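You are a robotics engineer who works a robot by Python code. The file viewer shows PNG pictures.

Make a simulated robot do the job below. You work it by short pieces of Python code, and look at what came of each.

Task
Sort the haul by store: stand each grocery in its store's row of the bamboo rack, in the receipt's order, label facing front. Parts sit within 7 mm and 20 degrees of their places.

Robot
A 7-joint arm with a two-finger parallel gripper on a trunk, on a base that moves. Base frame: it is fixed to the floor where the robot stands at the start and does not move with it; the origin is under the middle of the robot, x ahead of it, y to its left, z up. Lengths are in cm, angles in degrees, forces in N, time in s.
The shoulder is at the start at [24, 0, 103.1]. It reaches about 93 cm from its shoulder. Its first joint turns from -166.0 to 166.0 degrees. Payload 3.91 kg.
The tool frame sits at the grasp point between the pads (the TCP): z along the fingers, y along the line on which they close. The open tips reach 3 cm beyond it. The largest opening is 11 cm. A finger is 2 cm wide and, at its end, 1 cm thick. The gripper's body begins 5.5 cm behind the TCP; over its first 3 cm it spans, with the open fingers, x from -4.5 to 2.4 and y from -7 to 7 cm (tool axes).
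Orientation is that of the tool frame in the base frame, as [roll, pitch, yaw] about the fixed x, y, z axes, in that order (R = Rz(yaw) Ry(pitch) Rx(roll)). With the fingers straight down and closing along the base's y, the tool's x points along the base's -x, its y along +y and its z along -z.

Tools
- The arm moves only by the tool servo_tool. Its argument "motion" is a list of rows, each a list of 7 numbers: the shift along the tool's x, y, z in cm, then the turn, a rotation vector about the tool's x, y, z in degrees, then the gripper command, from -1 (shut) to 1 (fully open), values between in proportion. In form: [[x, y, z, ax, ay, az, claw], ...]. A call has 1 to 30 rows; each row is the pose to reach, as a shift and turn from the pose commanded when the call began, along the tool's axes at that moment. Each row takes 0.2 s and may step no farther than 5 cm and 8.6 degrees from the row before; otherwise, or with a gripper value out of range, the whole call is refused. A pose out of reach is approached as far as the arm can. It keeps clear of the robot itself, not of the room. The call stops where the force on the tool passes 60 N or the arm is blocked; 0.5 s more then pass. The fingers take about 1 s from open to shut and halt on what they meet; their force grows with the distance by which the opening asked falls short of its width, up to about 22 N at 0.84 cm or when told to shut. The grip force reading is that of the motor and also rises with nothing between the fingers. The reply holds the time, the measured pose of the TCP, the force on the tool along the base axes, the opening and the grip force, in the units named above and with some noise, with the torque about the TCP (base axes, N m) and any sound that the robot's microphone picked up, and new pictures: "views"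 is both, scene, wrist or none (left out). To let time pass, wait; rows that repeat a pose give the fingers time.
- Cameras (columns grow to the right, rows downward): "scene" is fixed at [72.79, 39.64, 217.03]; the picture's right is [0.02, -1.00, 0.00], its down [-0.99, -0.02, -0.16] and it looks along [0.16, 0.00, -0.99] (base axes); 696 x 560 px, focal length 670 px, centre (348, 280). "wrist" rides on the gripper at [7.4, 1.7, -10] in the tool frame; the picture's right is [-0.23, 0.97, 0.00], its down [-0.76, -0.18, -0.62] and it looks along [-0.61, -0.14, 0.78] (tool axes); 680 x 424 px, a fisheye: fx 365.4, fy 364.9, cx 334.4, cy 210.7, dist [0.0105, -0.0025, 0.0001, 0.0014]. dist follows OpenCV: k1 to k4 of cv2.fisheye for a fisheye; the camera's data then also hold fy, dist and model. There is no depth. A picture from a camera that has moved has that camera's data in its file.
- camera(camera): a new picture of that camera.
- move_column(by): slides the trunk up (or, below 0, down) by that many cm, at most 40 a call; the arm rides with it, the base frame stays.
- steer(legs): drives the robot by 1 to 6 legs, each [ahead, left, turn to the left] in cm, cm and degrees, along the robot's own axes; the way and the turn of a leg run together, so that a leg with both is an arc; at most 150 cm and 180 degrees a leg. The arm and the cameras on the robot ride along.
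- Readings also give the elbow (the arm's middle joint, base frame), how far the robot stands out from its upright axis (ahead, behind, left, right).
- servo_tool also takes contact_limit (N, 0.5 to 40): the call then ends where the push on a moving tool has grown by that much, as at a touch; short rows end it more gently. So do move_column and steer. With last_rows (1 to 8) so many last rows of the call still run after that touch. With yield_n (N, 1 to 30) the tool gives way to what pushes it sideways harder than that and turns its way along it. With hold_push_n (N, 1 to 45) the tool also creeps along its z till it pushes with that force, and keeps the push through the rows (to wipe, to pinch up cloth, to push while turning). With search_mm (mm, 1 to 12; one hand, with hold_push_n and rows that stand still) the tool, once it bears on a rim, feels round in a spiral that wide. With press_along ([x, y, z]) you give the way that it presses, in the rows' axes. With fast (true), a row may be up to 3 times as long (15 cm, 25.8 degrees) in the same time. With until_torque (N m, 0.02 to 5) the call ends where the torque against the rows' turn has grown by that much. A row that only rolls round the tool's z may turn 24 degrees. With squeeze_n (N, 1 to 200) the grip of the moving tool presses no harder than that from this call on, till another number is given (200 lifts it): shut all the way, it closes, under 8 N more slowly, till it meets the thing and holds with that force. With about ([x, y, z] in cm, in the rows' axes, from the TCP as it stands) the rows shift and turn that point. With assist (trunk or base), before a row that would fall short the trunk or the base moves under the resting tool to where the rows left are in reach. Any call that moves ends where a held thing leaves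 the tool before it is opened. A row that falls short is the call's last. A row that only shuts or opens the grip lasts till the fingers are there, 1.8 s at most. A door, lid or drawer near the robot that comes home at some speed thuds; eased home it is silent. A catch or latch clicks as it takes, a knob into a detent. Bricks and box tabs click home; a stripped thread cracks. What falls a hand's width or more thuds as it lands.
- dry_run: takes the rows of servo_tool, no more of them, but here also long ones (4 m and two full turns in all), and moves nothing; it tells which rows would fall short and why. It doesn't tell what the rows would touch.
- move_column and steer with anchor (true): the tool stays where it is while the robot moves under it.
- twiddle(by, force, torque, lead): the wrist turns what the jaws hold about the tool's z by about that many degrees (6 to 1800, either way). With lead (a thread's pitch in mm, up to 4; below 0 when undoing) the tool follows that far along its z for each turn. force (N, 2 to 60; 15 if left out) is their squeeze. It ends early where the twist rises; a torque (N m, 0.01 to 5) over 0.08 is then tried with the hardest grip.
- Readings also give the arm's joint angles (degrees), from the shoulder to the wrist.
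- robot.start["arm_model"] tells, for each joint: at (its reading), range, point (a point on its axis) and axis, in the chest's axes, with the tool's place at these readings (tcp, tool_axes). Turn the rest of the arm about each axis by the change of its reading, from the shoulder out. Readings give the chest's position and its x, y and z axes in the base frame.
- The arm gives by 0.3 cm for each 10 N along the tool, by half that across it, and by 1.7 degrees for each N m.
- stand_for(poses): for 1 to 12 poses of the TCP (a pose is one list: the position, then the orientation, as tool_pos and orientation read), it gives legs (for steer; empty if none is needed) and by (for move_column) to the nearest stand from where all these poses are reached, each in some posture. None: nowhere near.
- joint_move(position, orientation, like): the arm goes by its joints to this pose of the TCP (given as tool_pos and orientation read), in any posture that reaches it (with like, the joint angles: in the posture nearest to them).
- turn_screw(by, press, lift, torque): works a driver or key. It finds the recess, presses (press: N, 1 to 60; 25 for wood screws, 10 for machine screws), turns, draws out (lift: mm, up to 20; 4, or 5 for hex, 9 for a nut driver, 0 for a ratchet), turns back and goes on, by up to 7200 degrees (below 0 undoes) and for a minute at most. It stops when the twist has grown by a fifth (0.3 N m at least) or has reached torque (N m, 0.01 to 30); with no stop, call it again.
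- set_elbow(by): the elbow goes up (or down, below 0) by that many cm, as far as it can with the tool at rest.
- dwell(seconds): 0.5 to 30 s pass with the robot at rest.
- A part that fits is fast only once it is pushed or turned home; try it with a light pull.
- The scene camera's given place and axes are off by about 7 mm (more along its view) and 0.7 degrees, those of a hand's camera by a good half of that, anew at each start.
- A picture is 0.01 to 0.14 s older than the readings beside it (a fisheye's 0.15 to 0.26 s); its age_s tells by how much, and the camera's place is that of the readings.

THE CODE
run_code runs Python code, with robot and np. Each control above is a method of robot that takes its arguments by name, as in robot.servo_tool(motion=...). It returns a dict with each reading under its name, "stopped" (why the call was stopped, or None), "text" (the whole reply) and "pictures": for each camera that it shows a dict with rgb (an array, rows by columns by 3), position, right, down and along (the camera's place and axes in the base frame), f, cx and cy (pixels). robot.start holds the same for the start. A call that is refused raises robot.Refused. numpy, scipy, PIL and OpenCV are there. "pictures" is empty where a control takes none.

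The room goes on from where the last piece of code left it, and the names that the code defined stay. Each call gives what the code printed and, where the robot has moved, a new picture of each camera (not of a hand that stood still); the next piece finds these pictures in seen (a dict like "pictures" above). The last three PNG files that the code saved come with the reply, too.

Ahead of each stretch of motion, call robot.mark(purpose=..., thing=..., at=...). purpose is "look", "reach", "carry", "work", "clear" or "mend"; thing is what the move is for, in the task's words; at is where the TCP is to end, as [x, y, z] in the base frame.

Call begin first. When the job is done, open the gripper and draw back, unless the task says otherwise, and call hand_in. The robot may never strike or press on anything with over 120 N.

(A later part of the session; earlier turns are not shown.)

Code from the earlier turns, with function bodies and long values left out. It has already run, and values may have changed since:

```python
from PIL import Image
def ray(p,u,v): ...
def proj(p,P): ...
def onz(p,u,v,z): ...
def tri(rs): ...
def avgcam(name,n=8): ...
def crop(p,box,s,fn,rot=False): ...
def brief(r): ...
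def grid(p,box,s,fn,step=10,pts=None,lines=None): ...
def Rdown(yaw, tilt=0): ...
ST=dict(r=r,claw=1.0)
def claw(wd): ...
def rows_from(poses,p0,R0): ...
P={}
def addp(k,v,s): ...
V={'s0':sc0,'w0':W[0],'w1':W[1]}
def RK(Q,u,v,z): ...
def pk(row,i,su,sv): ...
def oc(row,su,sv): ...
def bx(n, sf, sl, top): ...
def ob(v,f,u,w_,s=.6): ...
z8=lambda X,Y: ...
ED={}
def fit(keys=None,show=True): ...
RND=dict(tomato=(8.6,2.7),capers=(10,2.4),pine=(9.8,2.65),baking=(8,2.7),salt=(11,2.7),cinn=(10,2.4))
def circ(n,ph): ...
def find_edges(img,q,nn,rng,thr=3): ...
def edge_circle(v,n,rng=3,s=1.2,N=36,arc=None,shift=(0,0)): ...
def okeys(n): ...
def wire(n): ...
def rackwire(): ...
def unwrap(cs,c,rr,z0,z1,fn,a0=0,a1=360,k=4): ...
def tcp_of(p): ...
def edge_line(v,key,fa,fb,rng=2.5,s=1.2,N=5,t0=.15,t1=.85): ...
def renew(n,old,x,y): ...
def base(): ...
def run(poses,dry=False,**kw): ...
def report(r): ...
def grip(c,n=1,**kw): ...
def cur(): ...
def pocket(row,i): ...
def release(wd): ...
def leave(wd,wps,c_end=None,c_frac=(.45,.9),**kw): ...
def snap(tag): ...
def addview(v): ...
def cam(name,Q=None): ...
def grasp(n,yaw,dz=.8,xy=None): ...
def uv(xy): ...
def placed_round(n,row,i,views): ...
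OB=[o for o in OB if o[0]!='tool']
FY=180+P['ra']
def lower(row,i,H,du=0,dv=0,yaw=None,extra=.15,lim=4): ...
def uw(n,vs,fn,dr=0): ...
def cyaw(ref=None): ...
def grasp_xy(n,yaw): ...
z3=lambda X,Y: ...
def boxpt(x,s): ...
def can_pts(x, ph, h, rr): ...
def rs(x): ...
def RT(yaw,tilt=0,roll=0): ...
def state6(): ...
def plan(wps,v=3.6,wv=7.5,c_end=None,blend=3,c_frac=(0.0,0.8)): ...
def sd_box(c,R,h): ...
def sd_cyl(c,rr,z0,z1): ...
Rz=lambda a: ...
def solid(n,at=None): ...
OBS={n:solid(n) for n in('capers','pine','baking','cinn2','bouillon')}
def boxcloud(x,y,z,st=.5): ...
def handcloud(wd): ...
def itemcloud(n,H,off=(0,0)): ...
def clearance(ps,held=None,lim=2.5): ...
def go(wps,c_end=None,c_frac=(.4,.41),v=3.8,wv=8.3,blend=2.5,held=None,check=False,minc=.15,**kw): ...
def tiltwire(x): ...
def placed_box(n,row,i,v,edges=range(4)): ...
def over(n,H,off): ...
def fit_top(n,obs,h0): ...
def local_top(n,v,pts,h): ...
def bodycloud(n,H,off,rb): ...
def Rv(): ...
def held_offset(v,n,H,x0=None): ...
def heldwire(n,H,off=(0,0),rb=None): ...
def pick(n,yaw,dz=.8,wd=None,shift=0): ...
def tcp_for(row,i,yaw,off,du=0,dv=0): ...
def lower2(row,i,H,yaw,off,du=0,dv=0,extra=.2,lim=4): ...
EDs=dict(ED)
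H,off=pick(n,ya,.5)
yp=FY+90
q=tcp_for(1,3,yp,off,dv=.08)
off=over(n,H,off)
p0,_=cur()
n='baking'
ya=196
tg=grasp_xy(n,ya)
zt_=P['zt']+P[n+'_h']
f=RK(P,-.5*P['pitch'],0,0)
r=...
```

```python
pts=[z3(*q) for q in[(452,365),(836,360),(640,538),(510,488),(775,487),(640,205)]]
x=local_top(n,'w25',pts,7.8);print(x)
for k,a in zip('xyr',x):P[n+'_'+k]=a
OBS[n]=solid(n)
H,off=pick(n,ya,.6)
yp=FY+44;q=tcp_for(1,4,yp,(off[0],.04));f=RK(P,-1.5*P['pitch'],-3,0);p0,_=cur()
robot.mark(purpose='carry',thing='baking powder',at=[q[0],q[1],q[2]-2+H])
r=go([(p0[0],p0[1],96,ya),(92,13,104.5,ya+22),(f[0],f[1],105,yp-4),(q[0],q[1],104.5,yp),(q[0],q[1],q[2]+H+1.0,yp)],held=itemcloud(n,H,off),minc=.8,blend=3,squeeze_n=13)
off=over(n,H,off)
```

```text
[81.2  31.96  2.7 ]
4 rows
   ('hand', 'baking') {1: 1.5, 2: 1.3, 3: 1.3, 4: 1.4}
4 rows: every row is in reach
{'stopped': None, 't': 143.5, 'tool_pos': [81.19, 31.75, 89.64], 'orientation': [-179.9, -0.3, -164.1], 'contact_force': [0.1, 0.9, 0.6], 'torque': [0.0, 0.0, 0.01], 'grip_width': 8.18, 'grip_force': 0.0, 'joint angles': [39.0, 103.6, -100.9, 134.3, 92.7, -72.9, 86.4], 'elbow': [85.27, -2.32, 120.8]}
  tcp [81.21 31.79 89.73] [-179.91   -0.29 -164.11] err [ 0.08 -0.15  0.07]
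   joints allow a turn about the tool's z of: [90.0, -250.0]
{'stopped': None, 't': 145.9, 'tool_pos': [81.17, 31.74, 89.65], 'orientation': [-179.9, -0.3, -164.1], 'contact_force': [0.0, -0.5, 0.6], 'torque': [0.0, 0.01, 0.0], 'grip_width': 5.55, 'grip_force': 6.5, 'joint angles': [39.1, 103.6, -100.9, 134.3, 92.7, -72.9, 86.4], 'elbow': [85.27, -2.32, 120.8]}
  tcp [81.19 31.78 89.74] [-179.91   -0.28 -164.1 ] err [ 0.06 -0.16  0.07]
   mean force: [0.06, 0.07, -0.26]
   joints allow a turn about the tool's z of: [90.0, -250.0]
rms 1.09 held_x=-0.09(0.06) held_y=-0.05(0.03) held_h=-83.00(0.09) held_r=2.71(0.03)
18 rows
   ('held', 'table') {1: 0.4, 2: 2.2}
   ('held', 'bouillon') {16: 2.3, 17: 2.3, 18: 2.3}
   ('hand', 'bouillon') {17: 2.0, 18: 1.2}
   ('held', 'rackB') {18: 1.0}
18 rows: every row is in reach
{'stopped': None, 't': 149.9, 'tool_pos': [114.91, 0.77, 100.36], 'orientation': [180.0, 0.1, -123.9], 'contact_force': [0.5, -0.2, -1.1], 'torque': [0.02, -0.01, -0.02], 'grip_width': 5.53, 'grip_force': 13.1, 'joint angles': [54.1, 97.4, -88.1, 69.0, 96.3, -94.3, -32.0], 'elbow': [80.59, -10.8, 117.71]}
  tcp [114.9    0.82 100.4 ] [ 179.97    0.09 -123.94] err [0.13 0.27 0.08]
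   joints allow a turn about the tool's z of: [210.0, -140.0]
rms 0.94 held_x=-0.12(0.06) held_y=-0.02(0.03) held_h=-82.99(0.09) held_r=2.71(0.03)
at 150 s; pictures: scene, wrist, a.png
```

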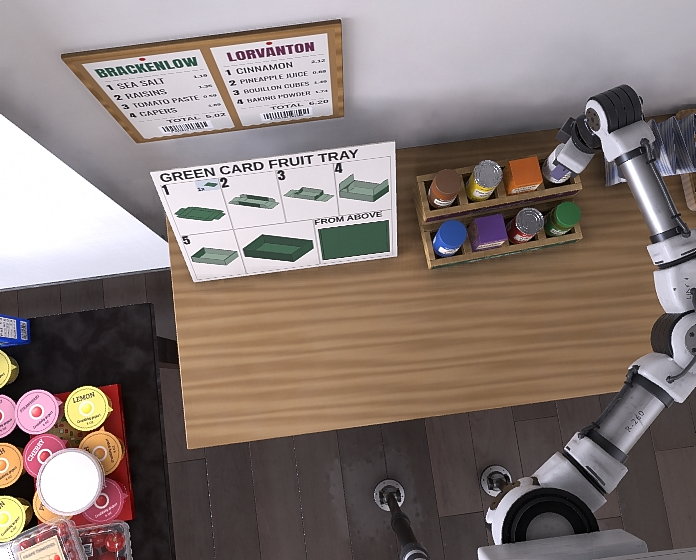

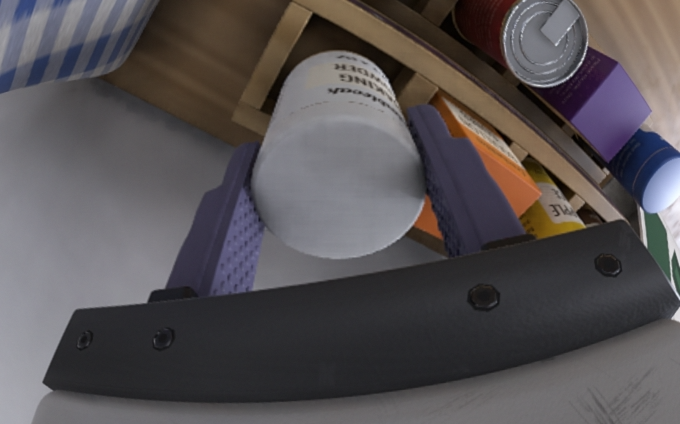

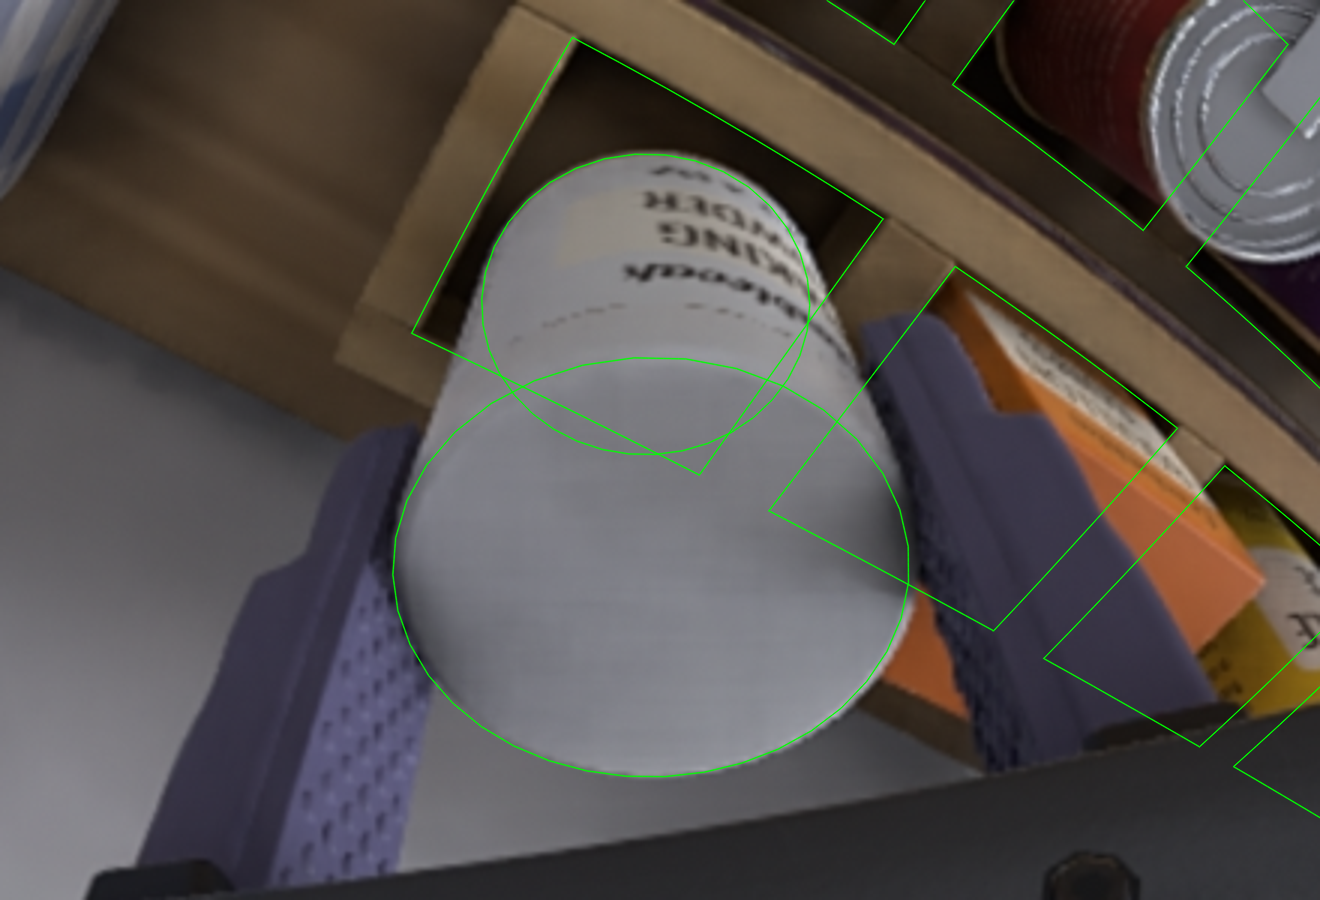

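```python
r=lower2(1,4,H,yp,(-.1,.03),du=-.06,dv=.0)
```

```text
{'stopped': "stopped in row 7: the force on the tool changed by as much as was asked; the commanded pose now lies on the row's line, as far along as the tool got", 't': 152.0, 'tool_pos': [114.85, 0.37, 97.42], 'orientation': [-180.0, 0.1, -124.0], 'contact_force': [0.6, 1.2, -1.4], 'torque': [0.04, -0.01, -0.04], 'grip_width': 5.53, 'grip_force': 13.0, 'joint angles': [54.6, 94.7, -88.9, 69.8, 94.1, -92.6, -31.9], 'elbow': [80.94, -11.01, 116.03]}
  tcp [114.86   0.39  97.41] [ 179.99    0.07 -124.  ] err None
   joints allow a turn about the tool's z of: [200.0, -140.0]
   stopped in row 7: the force on the tool changed by as much as was asked; the commanded pose now lies on the row's line, as far along as the tool got
  above floor by 0.09 tcp uv [-0.27  0.02]
at 152 s; pictures: scene, wrist
```

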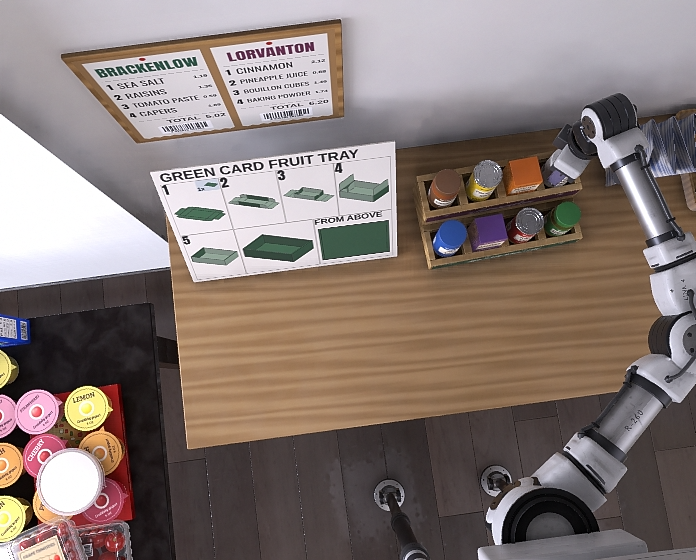

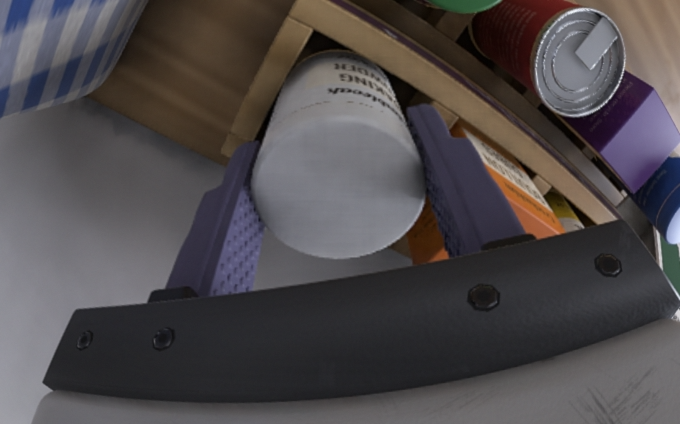

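```python
p0,_=cur()
robot.mark(purpose='clear',thing='baking powder',at=[91,6,110])
r=grip(claw(6.6));OBS[n]=solid(n,(1,4))
r=go([(p0[0],p0[1],106.5,yp),(91,6,110,FY,22)],c_end=1.0,minc=.1)
V['wf']=snap('final');V['sf']=avgcam('scene',6)
crop(V['wf'],(150,40,550,290),4,'a.png',True)
grid(cam('sf'),(405,135,600,275),8,'b.png',0,lines=rackwire())
P['bouillon_d'],P['bouillon_w']=5.0,5.38
PL=[('salt',0,1),('raisins',0,2),('tomato',0,3),('capers',0,4),('cinn2',1,1),('pine',1,2),('bouillon',1,3),('baking',1,4)]
ims=[]
for m,row,i in PL:
    if m in RND:
        placed_round(m,row,i,[('sf',None)]);pc=pocket(row,i)
        unwrap([cam('wf')],pc,2.72 if m=='baking' else 2.6,pc[2]-.5,pc[2]+5.5,'t.png',100,290);ims.append(np.array(Image.open('t.png')))
    else: placed_box(m,row,i,'sf',(0,1,2))
im=np.concatenate(ims);x=int((FY-100)*4);im[:,x]=(0,255,0);Image.fromarray(im).save('c.png')
import os;os.remove('t.png')
```

```text
{'stopped': None, 't': 152.8, 'tool_pos': [114.87, 0.37, 97.39], 'orientation': [-180.0, 0.1, -123.3], 'contact_force': [-0.8, -0.9, -0.2], 'torque': [0.03, 0.02, -0.02], 'grip_width': 6.62, 'grip_force': 0.1, 'joint angles': [54.6, 94.6, -88.9, 69.8, 94.0, -92.6, -32.4], 'elbow': [80.47, -11.26, 115.9]}
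  tcp [114.91   0.45  97.49] [ 179.99    0.08 -123.4 ] err None
   mean force: [-0.48, 0.2, -0.4]
   joints allow a turn about the tool's z of: [200.0, -140.0]
11 rows
   ('hand', 'bouillon') {1: 0.8, 2: 1.0}
   ('hand', 'baking') {1: 0.3, 2: 0.4, 3: 1.8}
11 rows: every row is in reach
{'stopped': None, 't': 155.4, 'tool_pos': [91.07, 5.93, 109.86], 'orientation': [-180.0, 22.1, -168.2], 'contact_force': [-0.4, -0.4, -0.3], 'torque': [0.02, 0.03, -0.01], 'grip_width': 10.98, 'grip_force': 0.0, 'joint angles': [92.6, 101.6, -65.6, 133.0, 100.8, -82.6, 41.7], 'elbow': [60.34, -22.26, 121.7]}
  tcp [ 91.08   5.96 109.91] [-180.     22.04 -168.19] err [ 0.08 -0.04 -0.09]
   joints allow a turn about the tool's z of: [110.0, -210.0]
salt offset (left,back) [-0.04 -0.1 ]
raisins offset (left,back) [-0.1  -0.12] turn -0.1
tomato offset (left,back) [-0.06 -0.23]
capers offset (left,back) [-0.05 -0.06]
cinn2 offset (left,back) [-0.16 -0.15]
pine offset (left,back) [ 0.01 -0.11]
bouillon offset (left,back) [-0.15 -0.2 ] turn -0.0
baking offset (left,back) [-0.09  0.06]
at 155 s; pictures: scene, wrist, a.png, b.png, c.png
```

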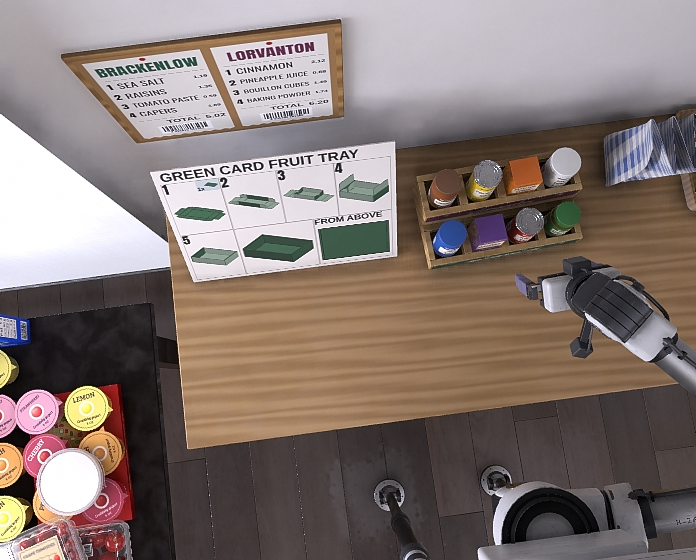

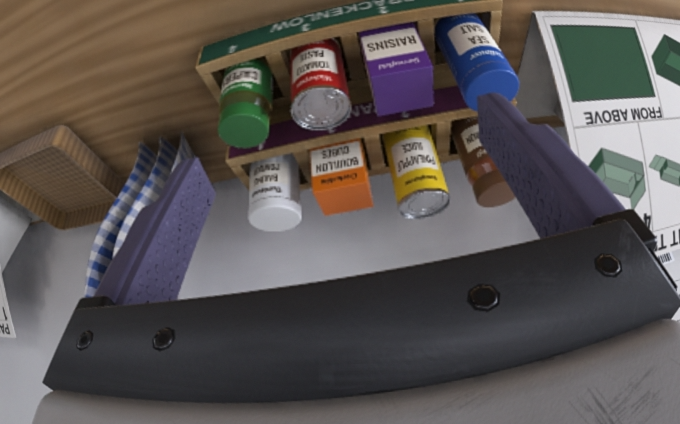

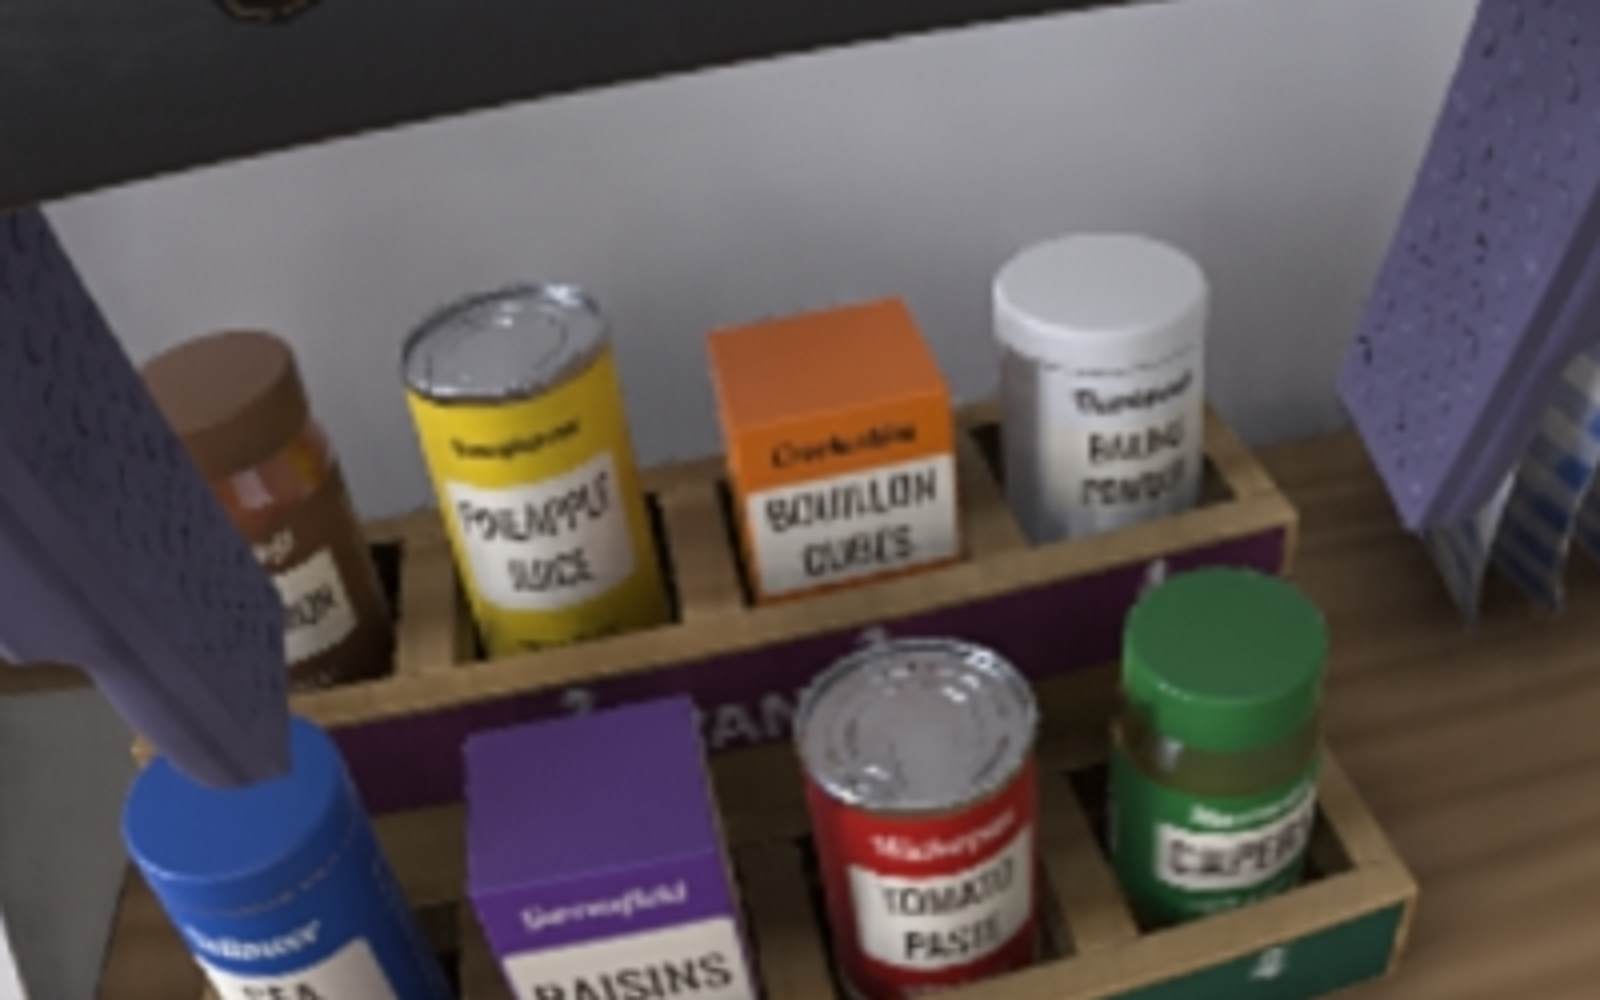

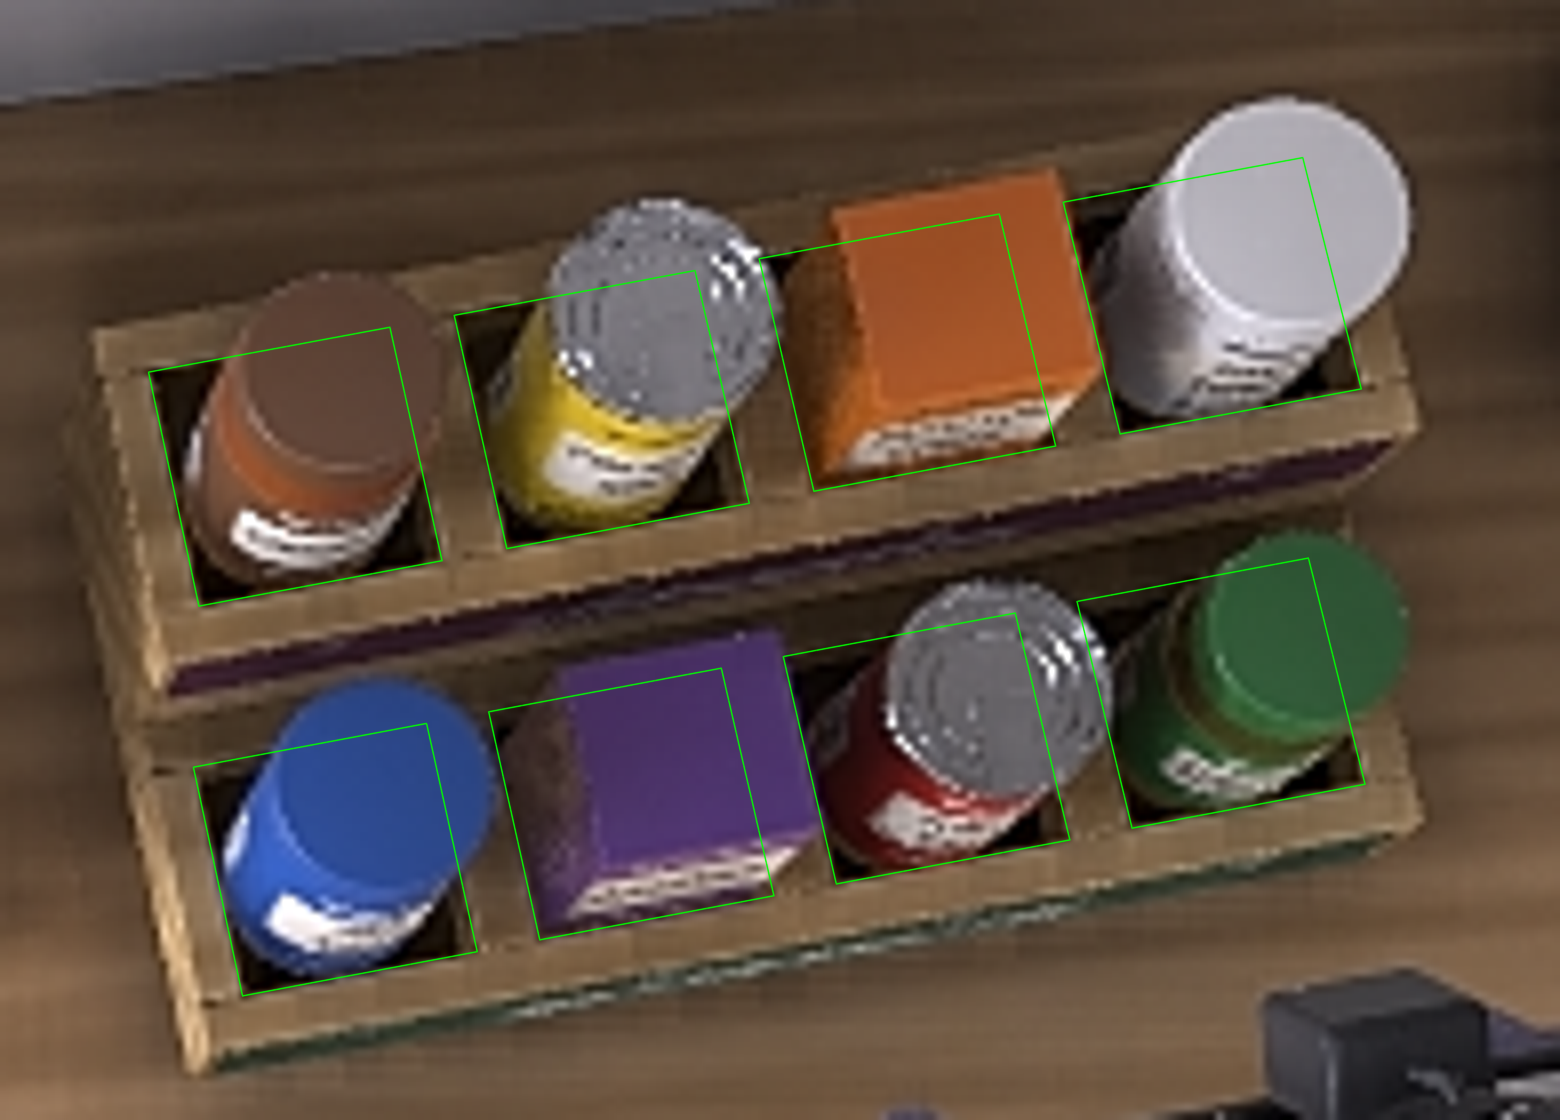

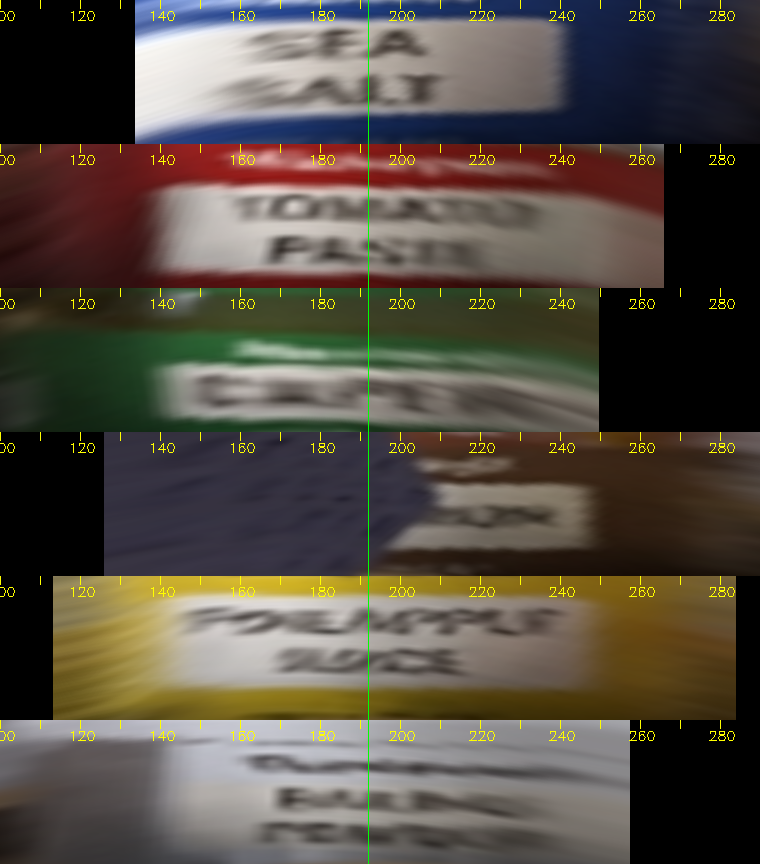

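Request:
hand_in()

```text
Handed in.
```

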